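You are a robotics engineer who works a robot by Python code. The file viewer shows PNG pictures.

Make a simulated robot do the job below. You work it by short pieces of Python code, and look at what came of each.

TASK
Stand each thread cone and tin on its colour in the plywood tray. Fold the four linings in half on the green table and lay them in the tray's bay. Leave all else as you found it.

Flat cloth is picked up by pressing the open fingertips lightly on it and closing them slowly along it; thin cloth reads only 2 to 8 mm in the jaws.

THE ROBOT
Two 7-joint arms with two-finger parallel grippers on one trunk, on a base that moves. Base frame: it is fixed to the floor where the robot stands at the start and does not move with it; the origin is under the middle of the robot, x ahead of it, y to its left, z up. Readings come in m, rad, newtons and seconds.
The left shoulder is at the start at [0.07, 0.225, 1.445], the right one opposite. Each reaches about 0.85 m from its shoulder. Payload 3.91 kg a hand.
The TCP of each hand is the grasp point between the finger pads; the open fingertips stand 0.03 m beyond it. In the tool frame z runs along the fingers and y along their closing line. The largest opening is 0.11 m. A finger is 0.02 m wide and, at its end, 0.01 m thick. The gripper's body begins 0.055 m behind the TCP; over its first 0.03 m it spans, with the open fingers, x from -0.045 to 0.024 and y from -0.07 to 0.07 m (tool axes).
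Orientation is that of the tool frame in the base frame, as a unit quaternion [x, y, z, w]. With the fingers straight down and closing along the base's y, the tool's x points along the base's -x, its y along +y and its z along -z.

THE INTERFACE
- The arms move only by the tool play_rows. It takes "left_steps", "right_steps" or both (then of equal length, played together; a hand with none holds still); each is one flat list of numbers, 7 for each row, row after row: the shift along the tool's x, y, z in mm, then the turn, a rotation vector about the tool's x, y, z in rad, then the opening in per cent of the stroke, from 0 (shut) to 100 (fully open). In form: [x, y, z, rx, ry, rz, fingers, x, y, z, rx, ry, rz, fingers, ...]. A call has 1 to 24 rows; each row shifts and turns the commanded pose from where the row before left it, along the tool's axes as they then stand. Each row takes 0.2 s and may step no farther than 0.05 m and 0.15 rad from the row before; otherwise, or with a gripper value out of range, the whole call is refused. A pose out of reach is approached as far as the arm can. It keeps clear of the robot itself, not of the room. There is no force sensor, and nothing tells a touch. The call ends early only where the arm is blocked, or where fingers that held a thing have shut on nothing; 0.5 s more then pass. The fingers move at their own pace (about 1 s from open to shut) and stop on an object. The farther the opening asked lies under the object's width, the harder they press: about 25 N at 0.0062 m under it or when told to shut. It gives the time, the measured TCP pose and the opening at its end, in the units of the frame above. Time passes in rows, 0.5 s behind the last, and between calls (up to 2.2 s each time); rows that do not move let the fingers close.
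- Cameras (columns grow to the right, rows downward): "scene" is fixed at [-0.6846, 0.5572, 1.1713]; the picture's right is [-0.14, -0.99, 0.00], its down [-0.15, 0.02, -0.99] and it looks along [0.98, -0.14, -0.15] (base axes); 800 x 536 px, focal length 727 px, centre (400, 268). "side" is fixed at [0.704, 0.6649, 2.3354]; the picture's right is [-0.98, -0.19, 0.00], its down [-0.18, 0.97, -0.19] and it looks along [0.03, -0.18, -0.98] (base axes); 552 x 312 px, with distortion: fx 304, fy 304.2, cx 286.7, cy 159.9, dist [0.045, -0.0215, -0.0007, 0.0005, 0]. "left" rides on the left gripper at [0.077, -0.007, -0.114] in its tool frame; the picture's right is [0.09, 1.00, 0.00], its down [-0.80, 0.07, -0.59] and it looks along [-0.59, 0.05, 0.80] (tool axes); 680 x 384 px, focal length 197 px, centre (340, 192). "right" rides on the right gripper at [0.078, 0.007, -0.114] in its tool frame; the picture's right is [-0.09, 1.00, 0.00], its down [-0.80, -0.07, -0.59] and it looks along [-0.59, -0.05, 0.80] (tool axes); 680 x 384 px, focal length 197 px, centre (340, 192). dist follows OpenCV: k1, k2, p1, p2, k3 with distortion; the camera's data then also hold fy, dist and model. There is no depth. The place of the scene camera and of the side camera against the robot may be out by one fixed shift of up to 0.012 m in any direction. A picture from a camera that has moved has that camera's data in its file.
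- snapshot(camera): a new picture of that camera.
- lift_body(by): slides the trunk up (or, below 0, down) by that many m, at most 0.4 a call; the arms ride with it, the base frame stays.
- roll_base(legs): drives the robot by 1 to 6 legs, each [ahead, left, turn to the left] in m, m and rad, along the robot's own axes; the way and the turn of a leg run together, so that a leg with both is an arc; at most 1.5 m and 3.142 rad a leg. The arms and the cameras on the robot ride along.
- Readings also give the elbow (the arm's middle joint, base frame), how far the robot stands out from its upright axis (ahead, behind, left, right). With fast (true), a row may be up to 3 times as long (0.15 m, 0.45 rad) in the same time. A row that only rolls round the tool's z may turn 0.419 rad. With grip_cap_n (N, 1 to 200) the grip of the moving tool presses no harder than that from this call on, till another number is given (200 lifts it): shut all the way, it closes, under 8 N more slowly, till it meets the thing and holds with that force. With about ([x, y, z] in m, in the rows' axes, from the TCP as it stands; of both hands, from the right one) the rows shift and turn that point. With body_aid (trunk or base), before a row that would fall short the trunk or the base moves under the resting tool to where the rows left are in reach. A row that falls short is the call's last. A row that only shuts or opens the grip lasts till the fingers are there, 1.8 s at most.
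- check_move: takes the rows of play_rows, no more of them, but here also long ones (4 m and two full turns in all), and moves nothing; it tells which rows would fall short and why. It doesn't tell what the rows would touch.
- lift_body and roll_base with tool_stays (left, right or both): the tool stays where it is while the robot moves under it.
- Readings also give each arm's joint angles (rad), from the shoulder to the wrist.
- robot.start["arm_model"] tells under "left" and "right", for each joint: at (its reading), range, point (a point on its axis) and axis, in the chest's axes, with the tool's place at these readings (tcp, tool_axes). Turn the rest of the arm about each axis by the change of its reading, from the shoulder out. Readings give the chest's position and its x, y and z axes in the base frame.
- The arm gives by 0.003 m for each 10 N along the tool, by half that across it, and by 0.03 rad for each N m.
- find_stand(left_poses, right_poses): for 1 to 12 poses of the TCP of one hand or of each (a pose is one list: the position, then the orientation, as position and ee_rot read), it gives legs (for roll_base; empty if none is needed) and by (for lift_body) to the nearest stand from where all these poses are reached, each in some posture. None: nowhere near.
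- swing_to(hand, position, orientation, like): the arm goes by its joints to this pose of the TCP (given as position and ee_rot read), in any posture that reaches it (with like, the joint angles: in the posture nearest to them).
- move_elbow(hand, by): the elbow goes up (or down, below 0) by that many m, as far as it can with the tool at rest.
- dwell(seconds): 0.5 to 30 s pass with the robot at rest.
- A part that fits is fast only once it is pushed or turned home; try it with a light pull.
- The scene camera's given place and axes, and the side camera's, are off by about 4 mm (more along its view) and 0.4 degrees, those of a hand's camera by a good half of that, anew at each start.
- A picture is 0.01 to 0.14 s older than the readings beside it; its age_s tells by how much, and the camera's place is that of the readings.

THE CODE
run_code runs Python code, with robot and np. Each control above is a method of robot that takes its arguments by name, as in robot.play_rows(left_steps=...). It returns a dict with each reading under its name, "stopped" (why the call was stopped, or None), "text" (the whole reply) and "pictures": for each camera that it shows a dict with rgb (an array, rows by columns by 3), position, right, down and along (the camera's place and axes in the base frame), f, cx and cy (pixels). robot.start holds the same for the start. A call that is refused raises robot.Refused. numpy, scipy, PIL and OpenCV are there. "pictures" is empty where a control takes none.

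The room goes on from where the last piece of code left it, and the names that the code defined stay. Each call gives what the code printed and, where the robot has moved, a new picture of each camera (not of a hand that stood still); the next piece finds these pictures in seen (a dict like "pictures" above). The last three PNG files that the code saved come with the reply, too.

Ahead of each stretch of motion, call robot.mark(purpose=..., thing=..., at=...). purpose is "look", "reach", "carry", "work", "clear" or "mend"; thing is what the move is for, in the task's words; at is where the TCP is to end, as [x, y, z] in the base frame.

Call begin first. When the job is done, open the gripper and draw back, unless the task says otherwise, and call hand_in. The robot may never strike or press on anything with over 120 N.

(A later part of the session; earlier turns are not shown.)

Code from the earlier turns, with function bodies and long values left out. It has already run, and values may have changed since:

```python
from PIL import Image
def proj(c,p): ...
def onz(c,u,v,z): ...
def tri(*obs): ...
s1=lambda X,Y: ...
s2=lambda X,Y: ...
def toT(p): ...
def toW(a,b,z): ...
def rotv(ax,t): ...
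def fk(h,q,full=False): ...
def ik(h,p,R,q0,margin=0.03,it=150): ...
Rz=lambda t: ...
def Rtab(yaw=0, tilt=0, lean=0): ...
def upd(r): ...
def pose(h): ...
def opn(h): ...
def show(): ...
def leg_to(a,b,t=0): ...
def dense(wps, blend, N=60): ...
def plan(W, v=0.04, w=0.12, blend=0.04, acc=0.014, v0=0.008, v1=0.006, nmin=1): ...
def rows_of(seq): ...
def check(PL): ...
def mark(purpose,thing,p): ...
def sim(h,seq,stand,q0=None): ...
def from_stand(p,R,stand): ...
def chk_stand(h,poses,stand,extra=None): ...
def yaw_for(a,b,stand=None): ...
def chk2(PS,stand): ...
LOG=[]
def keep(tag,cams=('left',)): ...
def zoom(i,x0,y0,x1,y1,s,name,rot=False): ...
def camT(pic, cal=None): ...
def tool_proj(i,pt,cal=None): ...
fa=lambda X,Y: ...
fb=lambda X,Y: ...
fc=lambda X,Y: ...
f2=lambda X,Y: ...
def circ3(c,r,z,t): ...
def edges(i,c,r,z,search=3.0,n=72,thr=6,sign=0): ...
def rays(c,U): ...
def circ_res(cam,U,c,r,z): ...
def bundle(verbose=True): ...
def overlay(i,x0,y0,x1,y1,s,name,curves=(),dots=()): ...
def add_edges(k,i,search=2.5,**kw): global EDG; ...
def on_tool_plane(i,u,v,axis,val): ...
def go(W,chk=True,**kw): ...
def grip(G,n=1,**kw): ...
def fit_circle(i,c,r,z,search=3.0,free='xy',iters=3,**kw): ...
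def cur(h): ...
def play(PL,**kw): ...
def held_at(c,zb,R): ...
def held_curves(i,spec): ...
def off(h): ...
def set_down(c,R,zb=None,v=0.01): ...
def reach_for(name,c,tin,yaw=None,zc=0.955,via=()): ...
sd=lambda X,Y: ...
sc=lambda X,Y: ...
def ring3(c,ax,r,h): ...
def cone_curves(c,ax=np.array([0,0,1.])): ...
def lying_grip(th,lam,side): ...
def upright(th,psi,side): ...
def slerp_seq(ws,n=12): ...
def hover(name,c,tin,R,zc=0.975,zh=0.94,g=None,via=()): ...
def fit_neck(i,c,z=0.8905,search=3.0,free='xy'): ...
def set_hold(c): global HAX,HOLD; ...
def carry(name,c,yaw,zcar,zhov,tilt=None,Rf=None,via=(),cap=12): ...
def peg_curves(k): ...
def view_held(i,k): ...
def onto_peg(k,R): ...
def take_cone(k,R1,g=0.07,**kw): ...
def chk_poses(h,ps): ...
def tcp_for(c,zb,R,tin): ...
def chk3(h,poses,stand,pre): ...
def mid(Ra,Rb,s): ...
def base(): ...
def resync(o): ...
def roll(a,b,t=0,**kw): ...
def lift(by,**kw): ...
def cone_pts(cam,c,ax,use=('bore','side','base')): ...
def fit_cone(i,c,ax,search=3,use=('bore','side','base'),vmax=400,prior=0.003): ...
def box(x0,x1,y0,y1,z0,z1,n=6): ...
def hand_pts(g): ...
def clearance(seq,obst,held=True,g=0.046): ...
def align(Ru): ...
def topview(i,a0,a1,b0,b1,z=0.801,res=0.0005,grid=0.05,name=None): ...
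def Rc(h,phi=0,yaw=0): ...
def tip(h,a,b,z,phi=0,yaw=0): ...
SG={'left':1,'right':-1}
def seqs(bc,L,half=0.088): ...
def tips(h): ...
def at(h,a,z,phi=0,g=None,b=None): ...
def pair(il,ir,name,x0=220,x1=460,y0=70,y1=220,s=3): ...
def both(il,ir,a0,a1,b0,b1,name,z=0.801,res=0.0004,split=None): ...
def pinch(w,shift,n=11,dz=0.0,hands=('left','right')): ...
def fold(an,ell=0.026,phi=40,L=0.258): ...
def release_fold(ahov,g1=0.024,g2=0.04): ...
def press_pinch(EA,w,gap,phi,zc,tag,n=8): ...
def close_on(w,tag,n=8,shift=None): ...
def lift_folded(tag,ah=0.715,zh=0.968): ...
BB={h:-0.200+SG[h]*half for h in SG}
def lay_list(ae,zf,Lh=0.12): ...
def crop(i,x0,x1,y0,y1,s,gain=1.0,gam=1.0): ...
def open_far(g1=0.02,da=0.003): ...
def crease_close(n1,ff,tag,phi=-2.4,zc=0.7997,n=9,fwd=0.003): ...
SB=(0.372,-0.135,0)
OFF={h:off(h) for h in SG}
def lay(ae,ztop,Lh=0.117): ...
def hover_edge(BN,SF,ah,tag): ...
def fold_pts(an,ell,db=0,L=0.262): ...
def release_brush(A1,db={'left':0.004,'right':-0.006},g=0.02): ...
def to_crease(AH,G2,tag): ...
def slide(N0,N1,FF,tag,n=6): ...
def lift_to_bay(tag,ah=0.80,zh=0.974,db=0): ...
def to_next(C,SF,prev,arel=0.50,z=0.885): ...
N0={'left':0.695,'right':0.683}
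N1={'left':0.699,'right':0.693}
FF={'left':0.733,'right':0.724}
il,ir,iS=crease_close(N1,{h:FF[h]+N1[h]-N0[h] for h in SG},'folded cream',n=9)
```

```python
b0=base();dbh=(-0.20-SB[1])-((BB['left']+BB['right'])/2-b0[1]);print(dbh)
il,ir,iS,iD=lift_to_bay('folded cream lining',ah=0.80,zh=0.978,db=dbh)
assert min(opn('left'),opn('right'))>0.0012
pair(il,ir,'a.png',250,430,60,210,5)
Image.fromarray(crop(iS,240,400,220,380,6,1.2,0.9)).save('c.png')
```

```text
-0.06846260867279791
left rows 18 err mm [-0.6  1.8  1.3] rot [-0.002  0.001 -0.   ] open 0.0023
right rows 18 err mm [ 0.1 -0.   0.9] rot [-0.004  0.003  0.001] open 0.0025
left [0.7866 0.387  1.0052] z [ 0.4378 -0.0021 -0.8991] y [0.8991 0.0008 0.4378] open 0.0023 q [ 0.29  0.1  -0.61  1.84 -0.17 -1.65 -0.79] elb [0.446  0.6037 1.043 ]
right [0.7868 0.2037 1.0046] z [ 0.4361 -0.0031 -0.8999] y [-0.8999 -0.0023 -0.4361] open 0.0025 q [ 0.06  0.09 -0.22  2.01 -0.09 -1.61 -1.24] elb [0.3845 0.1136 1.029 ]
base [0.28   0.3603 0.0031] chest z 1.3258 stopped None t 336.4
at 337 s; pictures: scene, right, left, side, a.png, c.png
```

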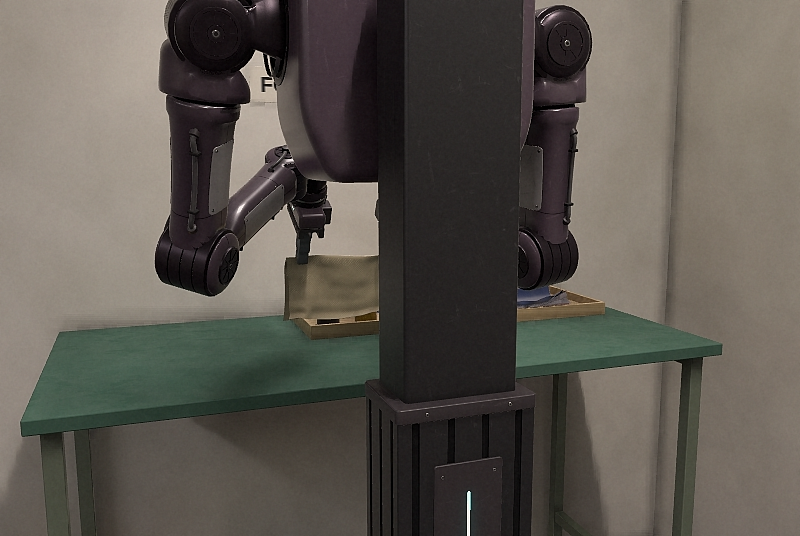

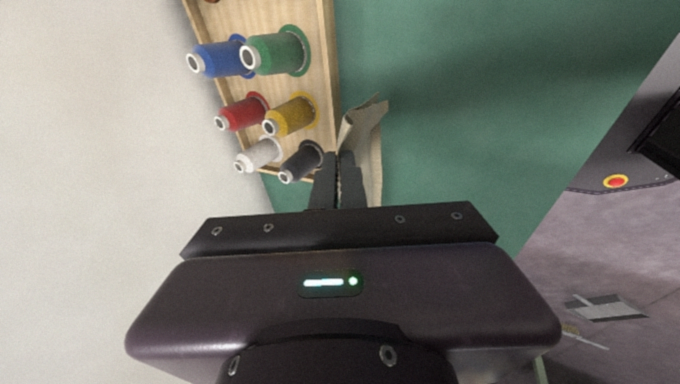

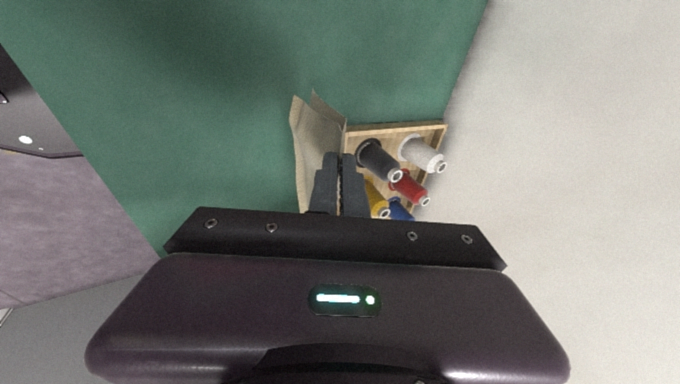

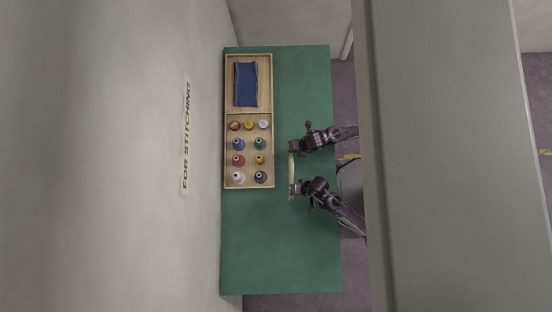

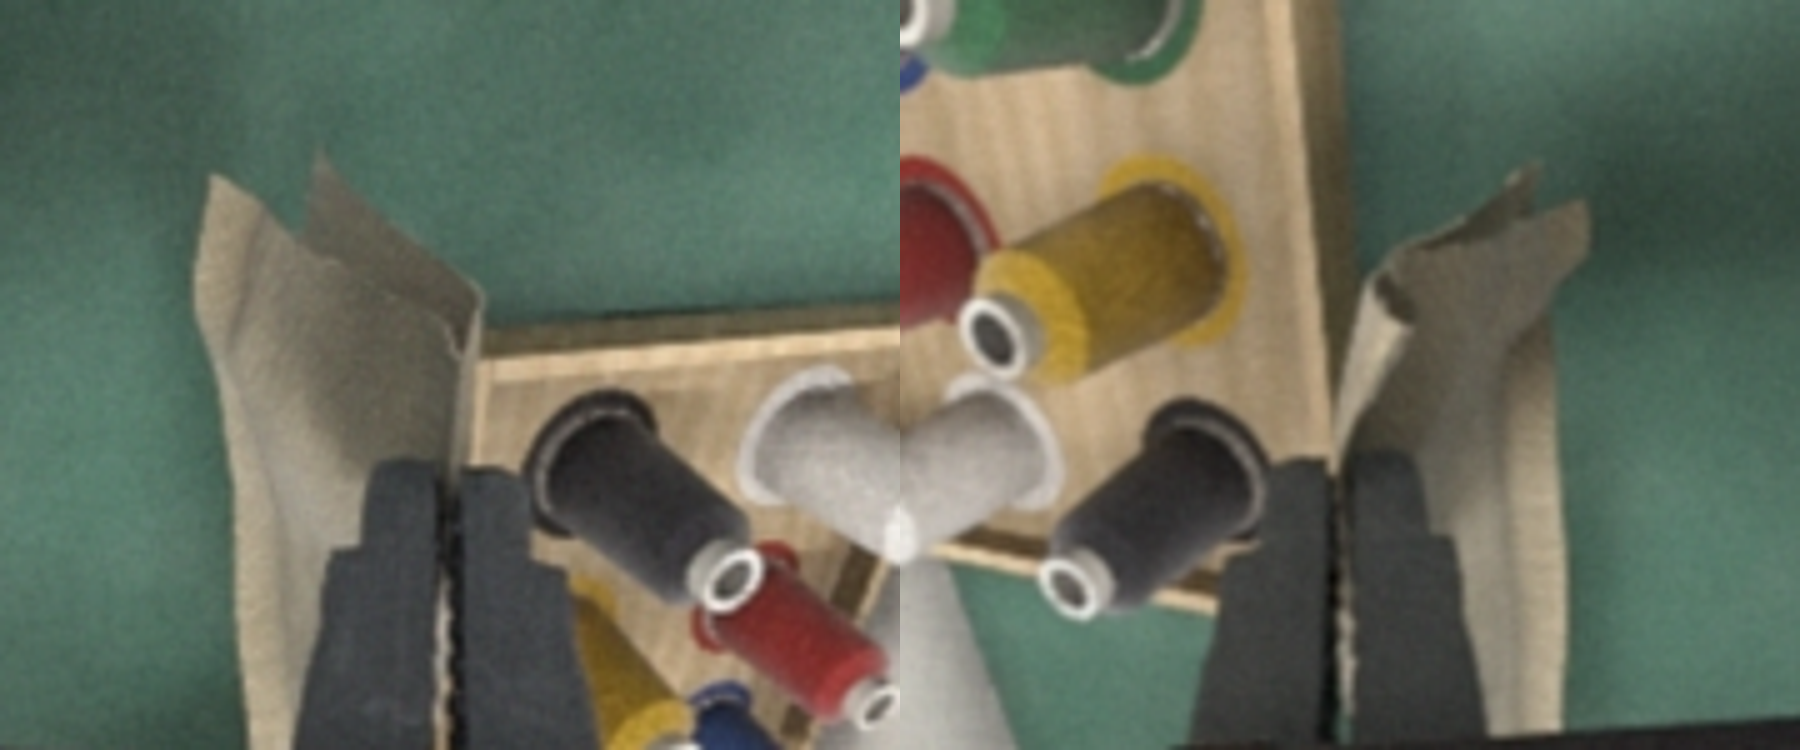

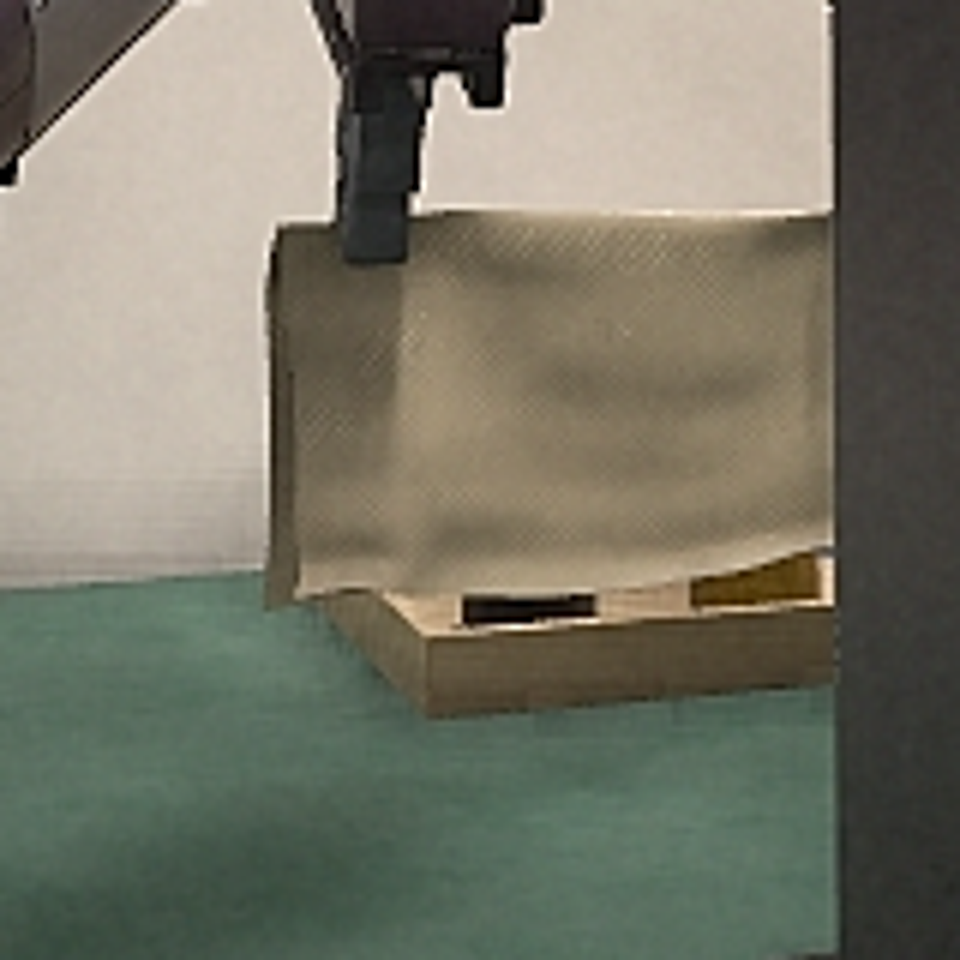

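```python
cl,cs=camT(LOG[il]),camT(LOG[iS])
print(tri((cl,314,89),(cs,284.3,321.7)),tri((cl,292.4,94.6),(cs,289.5,319)),tips('left'))
half=(BB['left']-BB['right'])/2
roll(*SB)
BB.update(left=-0.20+half,right=-0.20-half);OFF.update({h:off(h) for h in SG})
for h in SG: print(h,tips(h),OFF[h],opn(h))
il,ir,iS,iD=keep('cream at bay',('left','right','scene','side'))
Image.fromarray(crop(iS,440,620,230,330,8,1.4,0.85)).save('c.png')
pair(il,ir,'a.png',250,430,60,210,5)
```

```text
(array([0.8204, 0.4197, 0.8583]), [0.0001, 0.0001]) (array([0.7914, 0.4154, 0.8694]), [0.0005, 0.0005]) [0.7998 0.387  0.9782]
rolled [ 0.3703 -0.1458 -0.0067] None
left [ 0.8902 -0.1239  0.9778] [-0.0006  0.0018  0.0013] 0.0023
right [ 0.8891 -0.3073  0.9774] [ 0.0001 -0.      0.0009] 0.0025
at 341 s; pictures: scene, right, left, side, c.png, a.png
```

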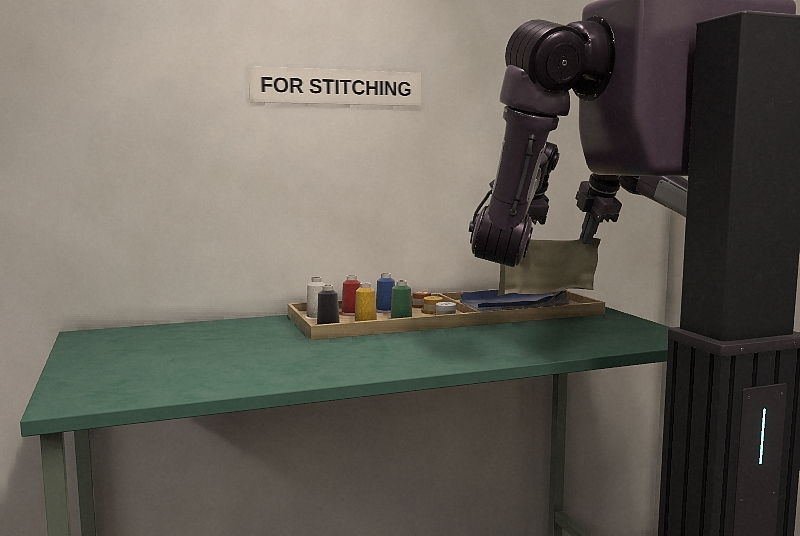

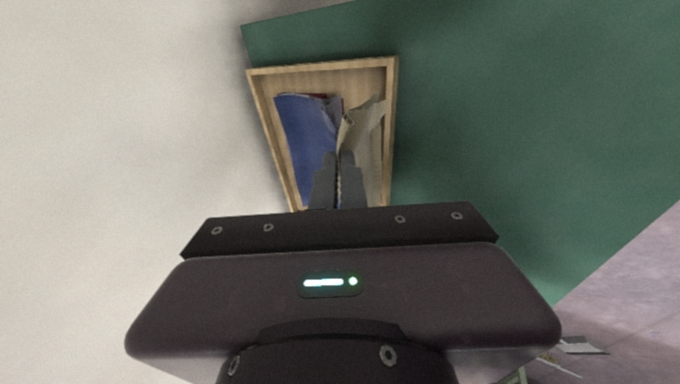

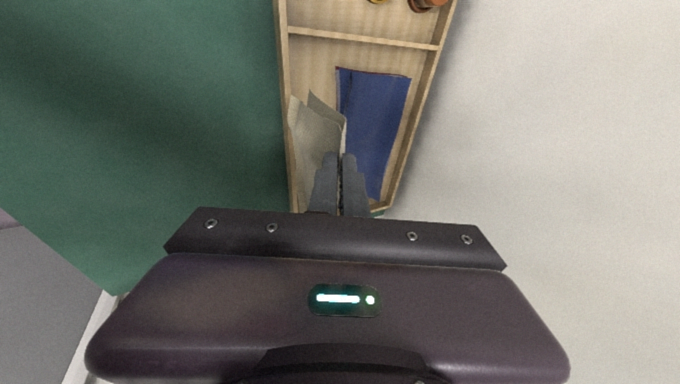

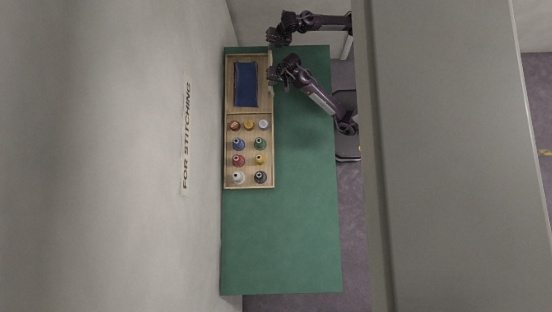

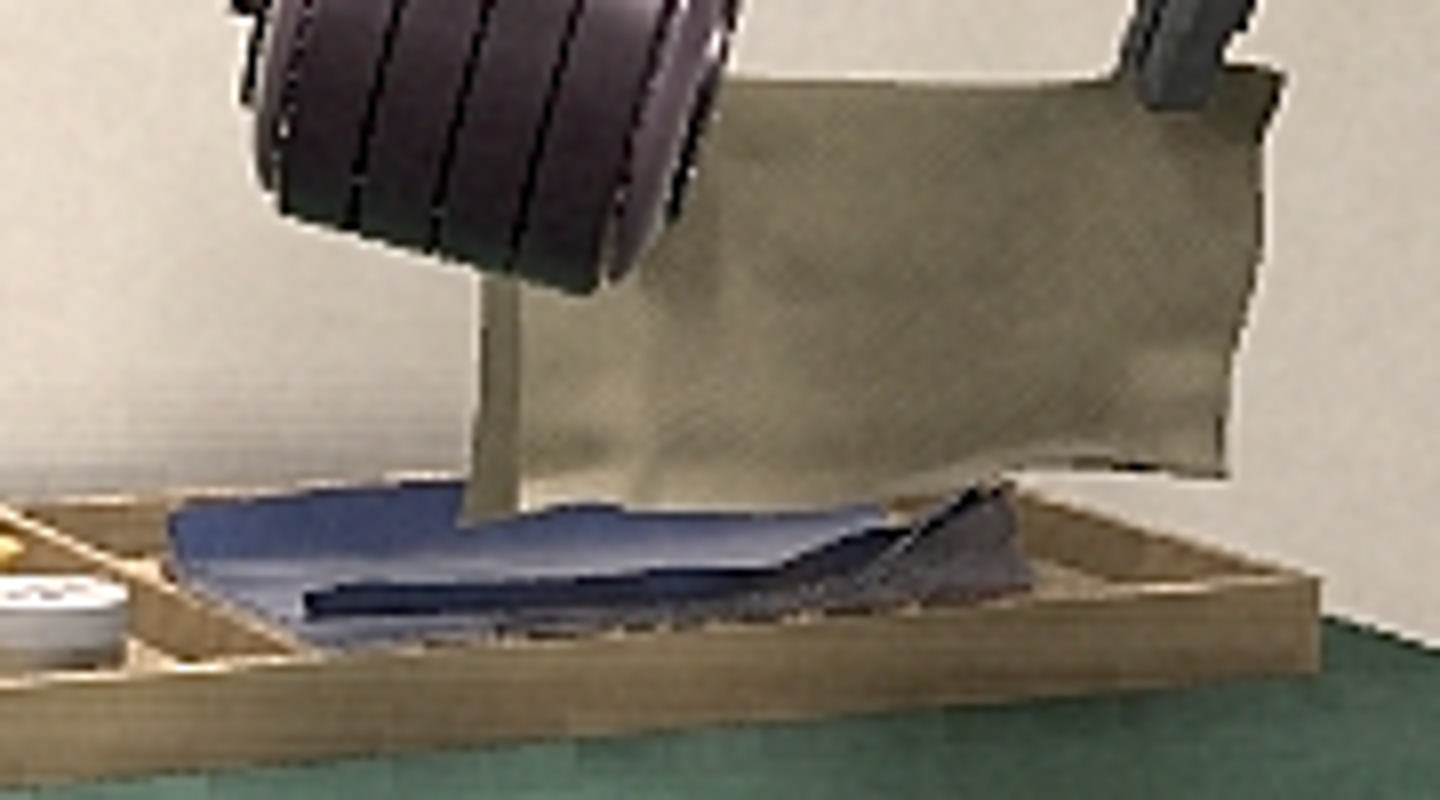

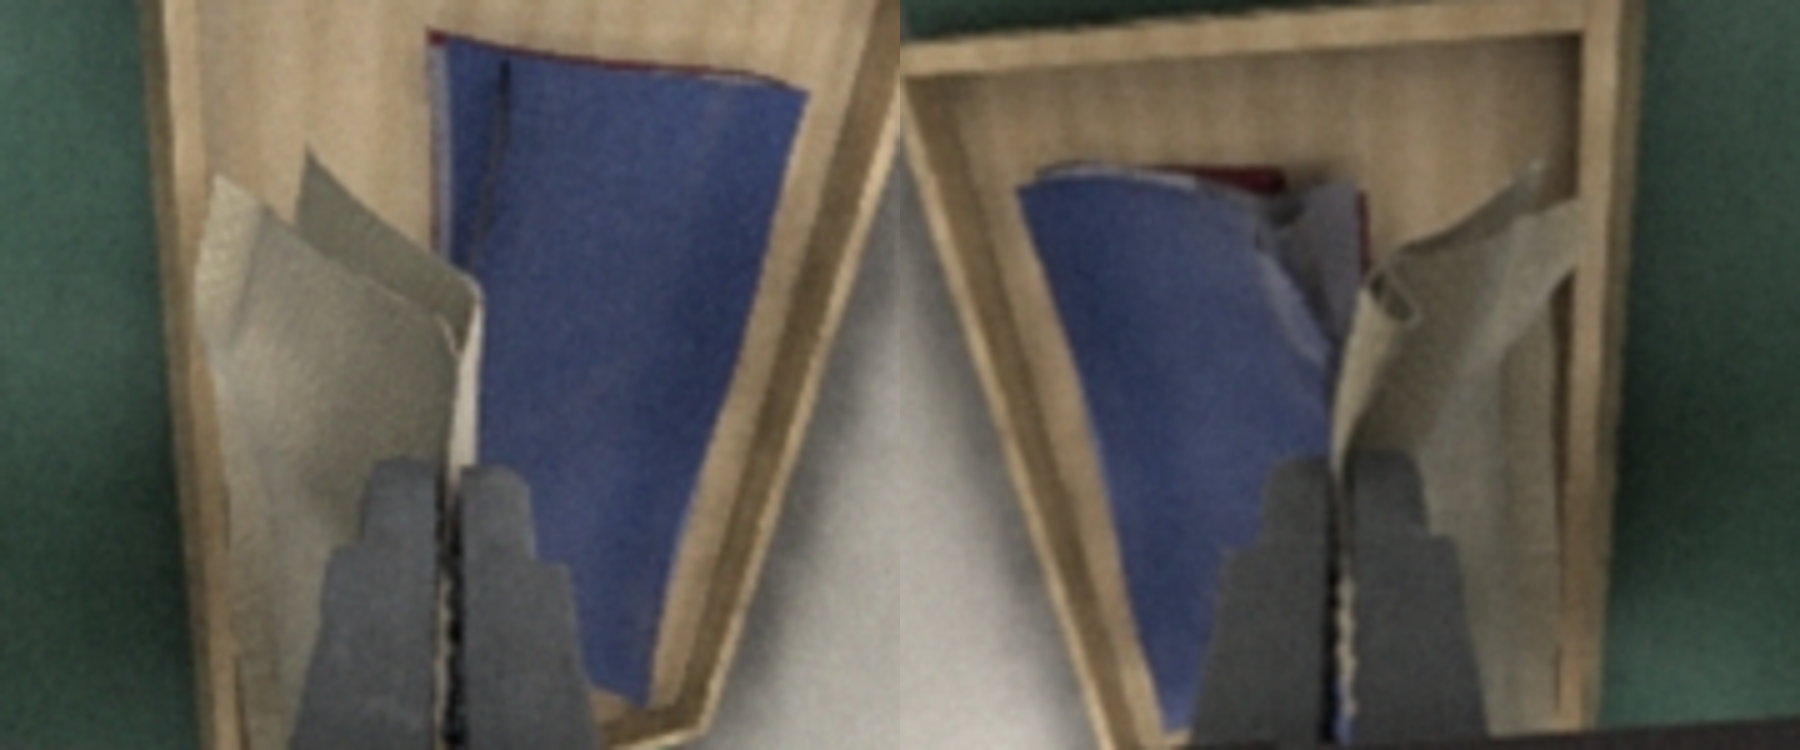

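```python
P=[(0.912,0.956,27),(0.922,0.932,27),(0.953,0.926,27),(0.982,0.908,27),(1.013,0.884,26),(1.042,0.859,25),(1.057,0.8415,24)]
go({h:[at(h,*p) for p in P] for h in SG},v=[0.02,0.016,0.016,0.016,0.016,0.016,0.012],blend=0.014,acc=0.005,v0=0.005,v1=0.003)
show()
il,ir,iS,iD=keep('cream laid',('left','right','scene','side'))
Image.fromarray(np.hstack([crop(il,130,400,90,220,3,1.1,0.9),crop(ir,280,550,90,220,3,1.1,0.9)])).save('a.png')
Image.fromarray(crop(ir,400,540,90,200,10,1.3,0.8)).save('b.png')
Image.fromarray(crop(iS,450,590,270,325,11,1.3,0.85)).save('c.png')
```

```text
left rows 17 err mm [-0.7  2.6  1.3] rot [0.003 0.001 0.002] open 0.0023
right rows 17 err mm [ 0.4 -0.   1. ] rot [ 0.001  0.001 -0.   ] open 0.0025
left [ 1.0447 -0.1081  0.8689] z [ 0.4054  0.003  -0.9141] y [0.9141 0.0004 0.4054] open 0.0023 q [ 0.71 -0.07 -0.54  0.79 -0.18 -1.07 -0.87] elb [0.6454 0.0473 1.111 ]
right [ 1.0451 -0.291   0.869 ] z [ 0.4063  0.0012 -0.9138] y [-0.9138  0.0008 -0.4063] open 0.0025 q [ 0.57  0.01 -0.26  0.97 -0.11 -1.1  -1.22] elb [ 0.6132 -0.3683  1.084 ]
base [ 0.3724 -0.1453 -0.0066] chest z 1.3258 stopped None t 345.3
at 346 s; pictures: scene, right, left, side, a.png, b.png, c.png
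```

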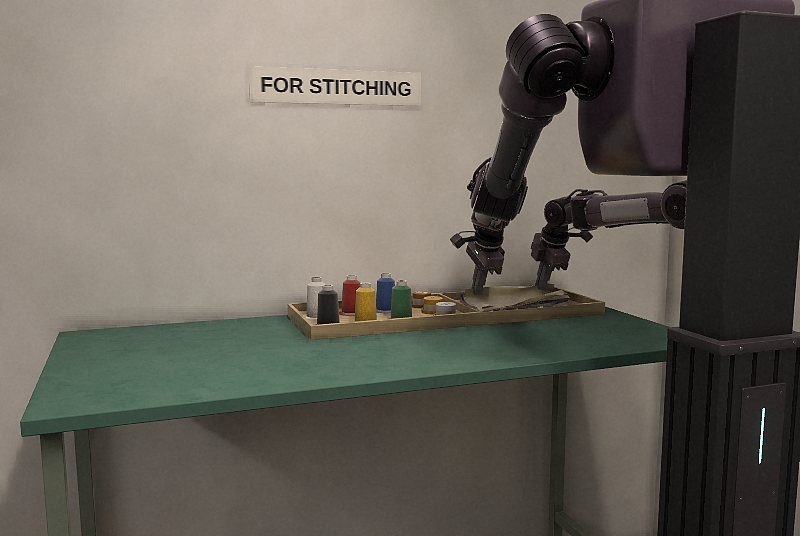

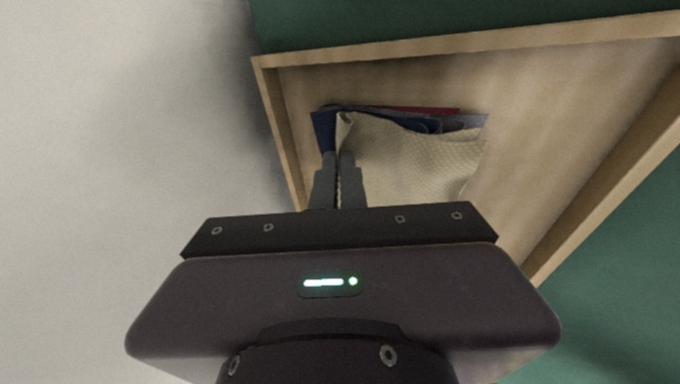

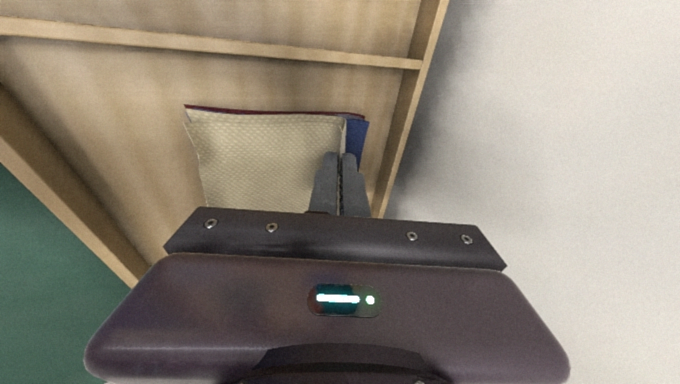

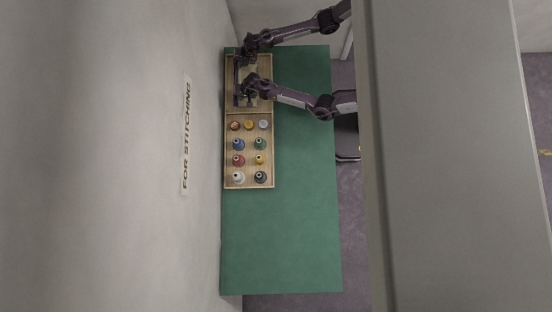

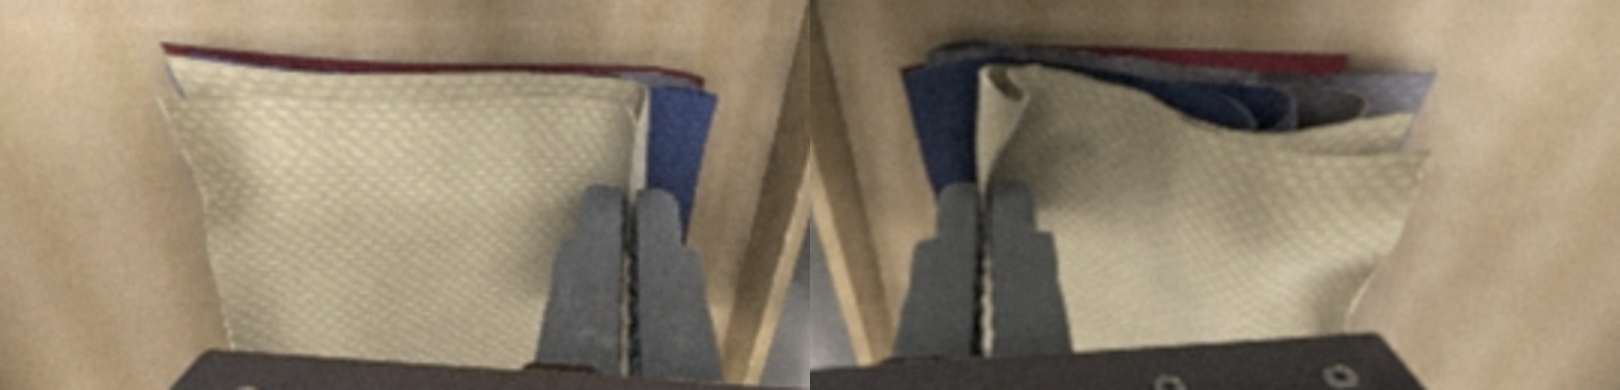

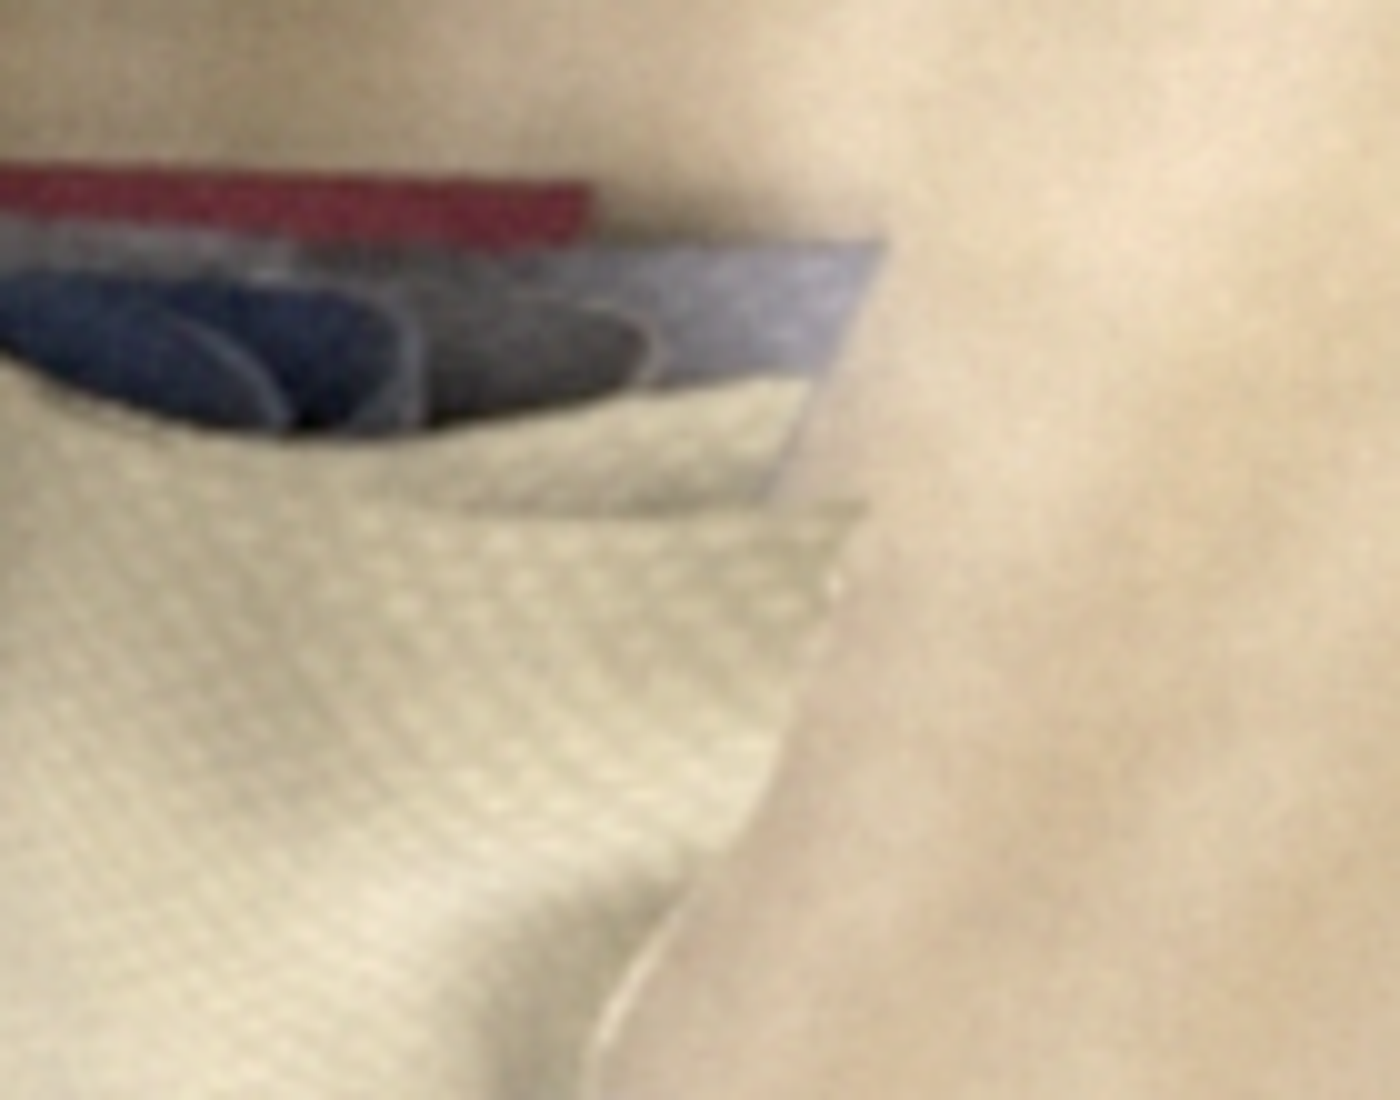

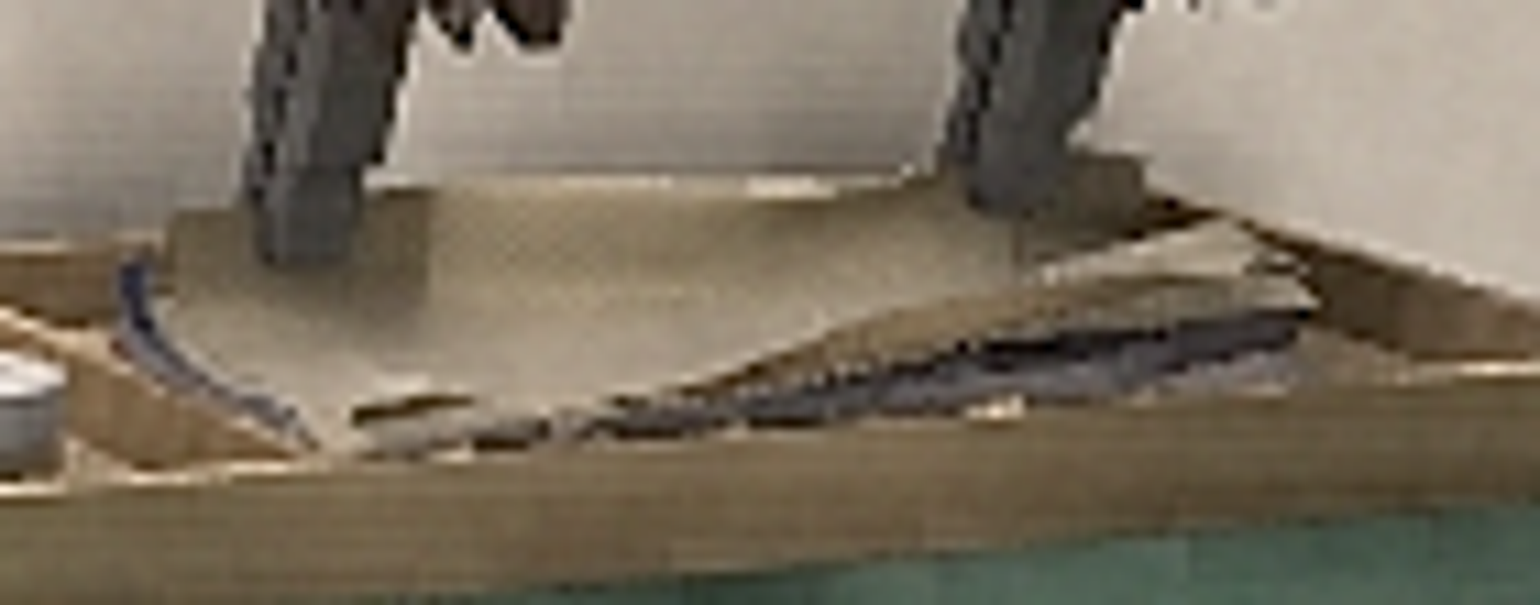

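```python
mark('mend','folded cream lining',tip('left',0.935,BB['left'],0.985,27)[0])
P=[(1.036,0.856,25),(1.004,0.884,26),(0.965,0.922,27),(0.938,0.955,27),(0.94,0.988,27)]
go({h:[at(h,*p) for p in P] for h in SG},v=[0.014,0.018,0.02,0.02,0.02],blend=0.02,acc=0.005,v0=0.004,v1=0.004)
show()
il,ir,iS,iD=keep('cream peeled',('left','right','scene','side'))
Image.fromarray(crop(iS,440,620,225,330,8,1.5,0.85)).save('c.png')
Image.fromarray(np.hstack([crop(il,270,420,60,200,6,1.5,0.85),crop(ir,260,410,60,200,6,1.5,0.85)])).save('a.png')
```

```text
left rows 13 err mm [-0.6  2.6  1.3] rot [-0.004 -0.002 -0.002] open 0.0023
right rows 13 err mm [0.2 0.8 1.2] rot [-0.006 -0.003 -0.002] open 0.0025
left [ 0.9264 -0.1081  1.0147] z [ 0.4558 -0.0044 -0.8901] y [0.8901 0.0004 0.4558] open 0.0023 q [ 0.37  0.05 -0.5   1.72 -0.25 -1.61 -0.81] elb [0.5622 0.0836 1.053 ]
right [ 0.9265 -0.2902  1.015 ] z [ 0.4569 -0.0059 -0.8895] y [-0.8895 -0.0008 -0.4569] open 0.0025 q [ 0.23  0.06 -0.23  1.85 -0.16 -1.59 -1.18] elb [ 0.5208 -0.3842  1.038 ]
base [ 0.3708 -0.1452 -0.0066] chest z 1.3258 stopped None t 349.3
at 350 s; pictures: scene, right, left, side, c.png, a.png
```

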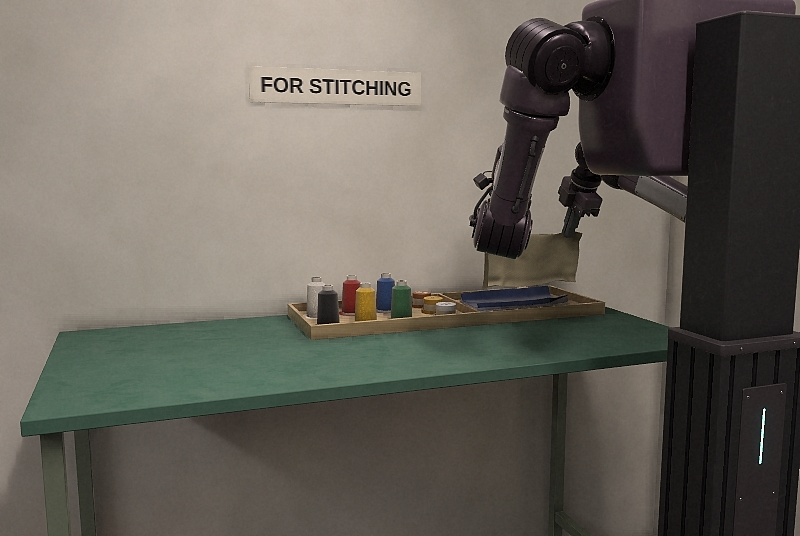

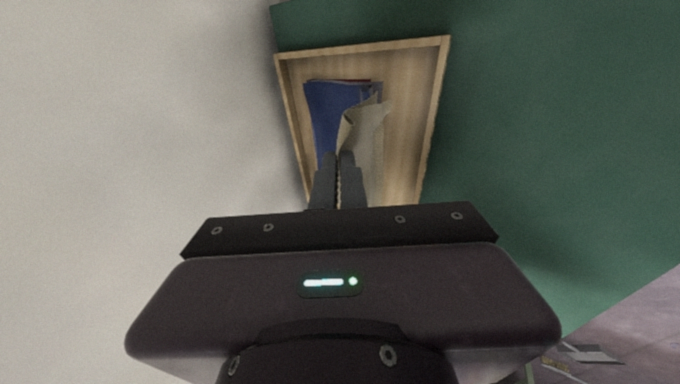

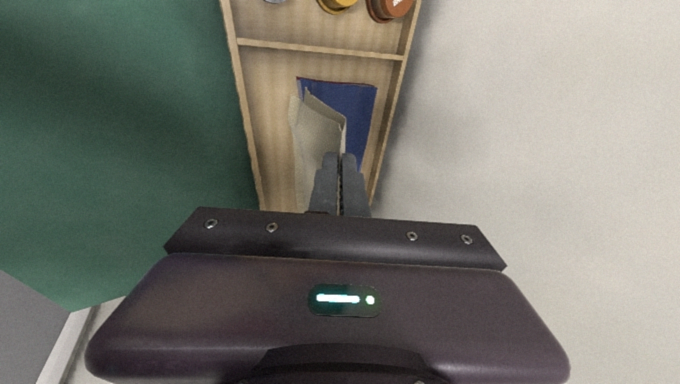

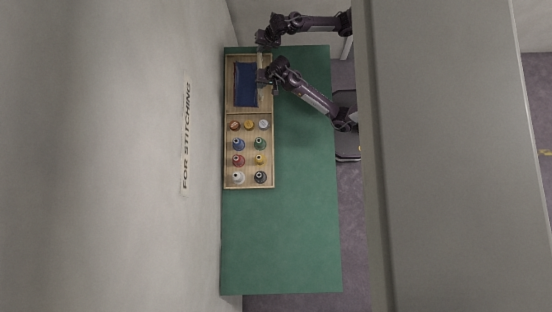

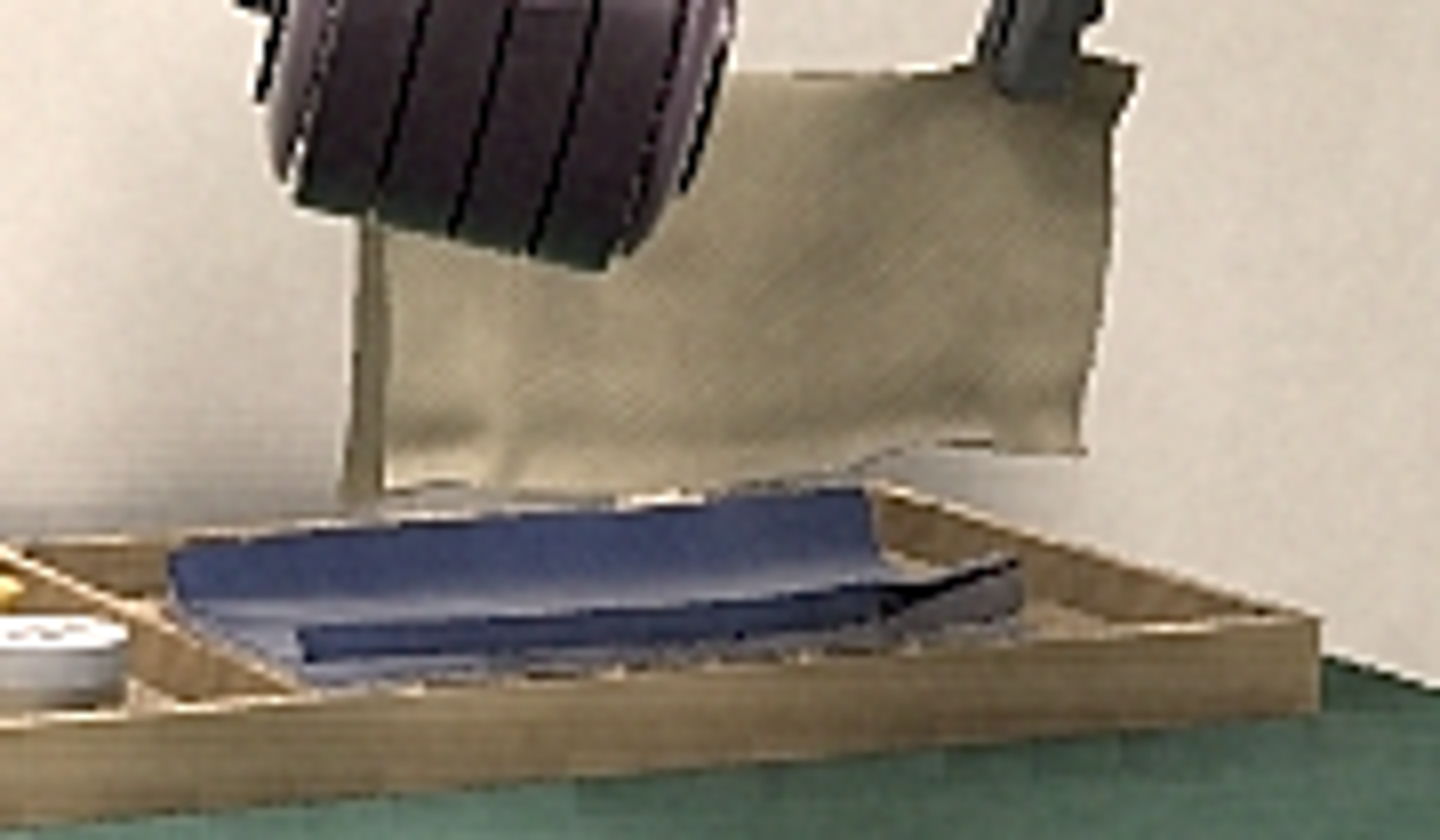

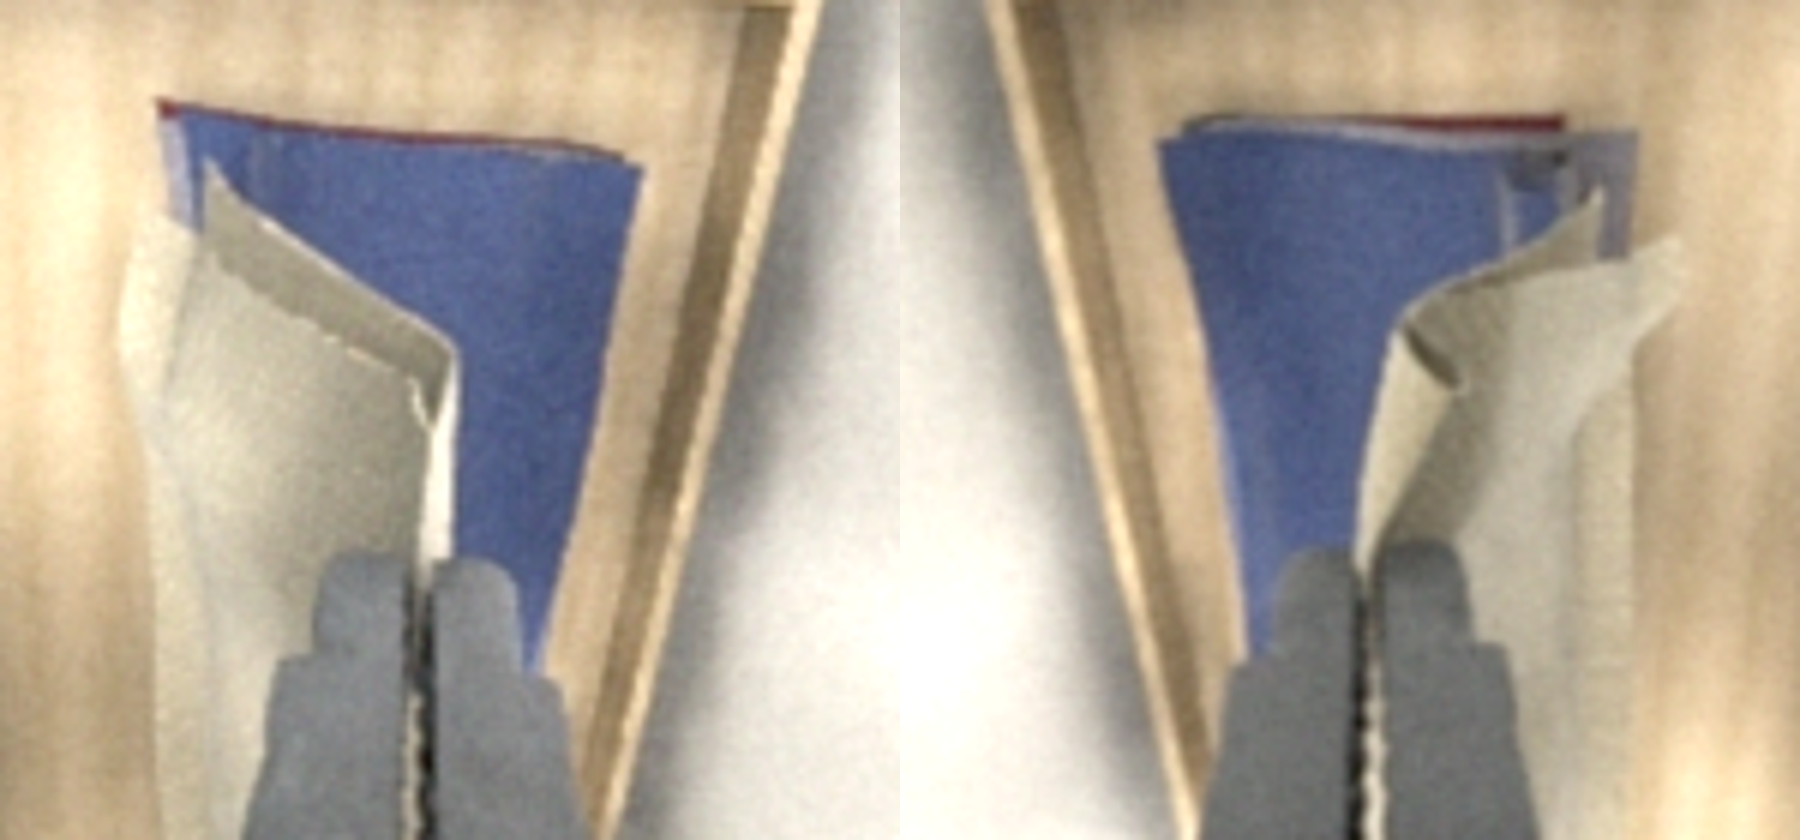

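```python
mark('carry','folded cream lining',tip('left',0.972,BB['left'],0.832,30)[0])
go({h:[at(h,1.03,0.988,28),at(h,1.078,0.968,29)] for h in SG},v=0.024,blend=0.03,acc=0.005,v0=0.005,v1=0.003)
show()
il,ir,iS,iD=keep('cream at back',('left','right','scene','side'))
Image.fromarray(crop(iS,440,620,225,330,8,1.5,0.85)).save('c.png')
Image.fromarray(np.hstack([crop(il,190,370,60,210,5,1.4,0.85),crop(ir,310,490,60,210,5,1.4,0.85)])).save('a.png')
Image.fromarray(crop(ir,390,480,70,160,12,1.5,0.85)).save('b.png')
```

```text
left rows 10 err mm [-0.1  2.5  2.1] rot [-0.004 -0.001 -0.001] open 0.0023
right rows 10 err mm [0.1 0.5 1.6] rot [-0.004 -0.001 -0.001] open 0.0025
left [ 1.0639 -0.1083  0.995 ] z [ 0.4857 -0.0034 -0.8741] y [0.8741 0.0012 0.4857] open 0.0023 q [ 0.73 -0.04 -0.47  1.1  -0.24 -1.3  -0.87] elb [0.6506 0.0574 1.116 ]
right [ 1.0634 -0.2904  0.9949] z [ 0.4857 -0.0034 -0.8741] y [-0.8741 -0.0012 -0.4857] open 0.0025 q [ 0.61  0.   -0.22  1.24 -0.09 -1.33 -1.27] elb [ 0.6217 -0.367   1.091 ]
base [ 0.3724 -0.1452 -0.0066] chest z 1.3262 stopped None t 352.3
at 353 s; pictures: scene, right, left, side, c.png, a.png, b.png
```

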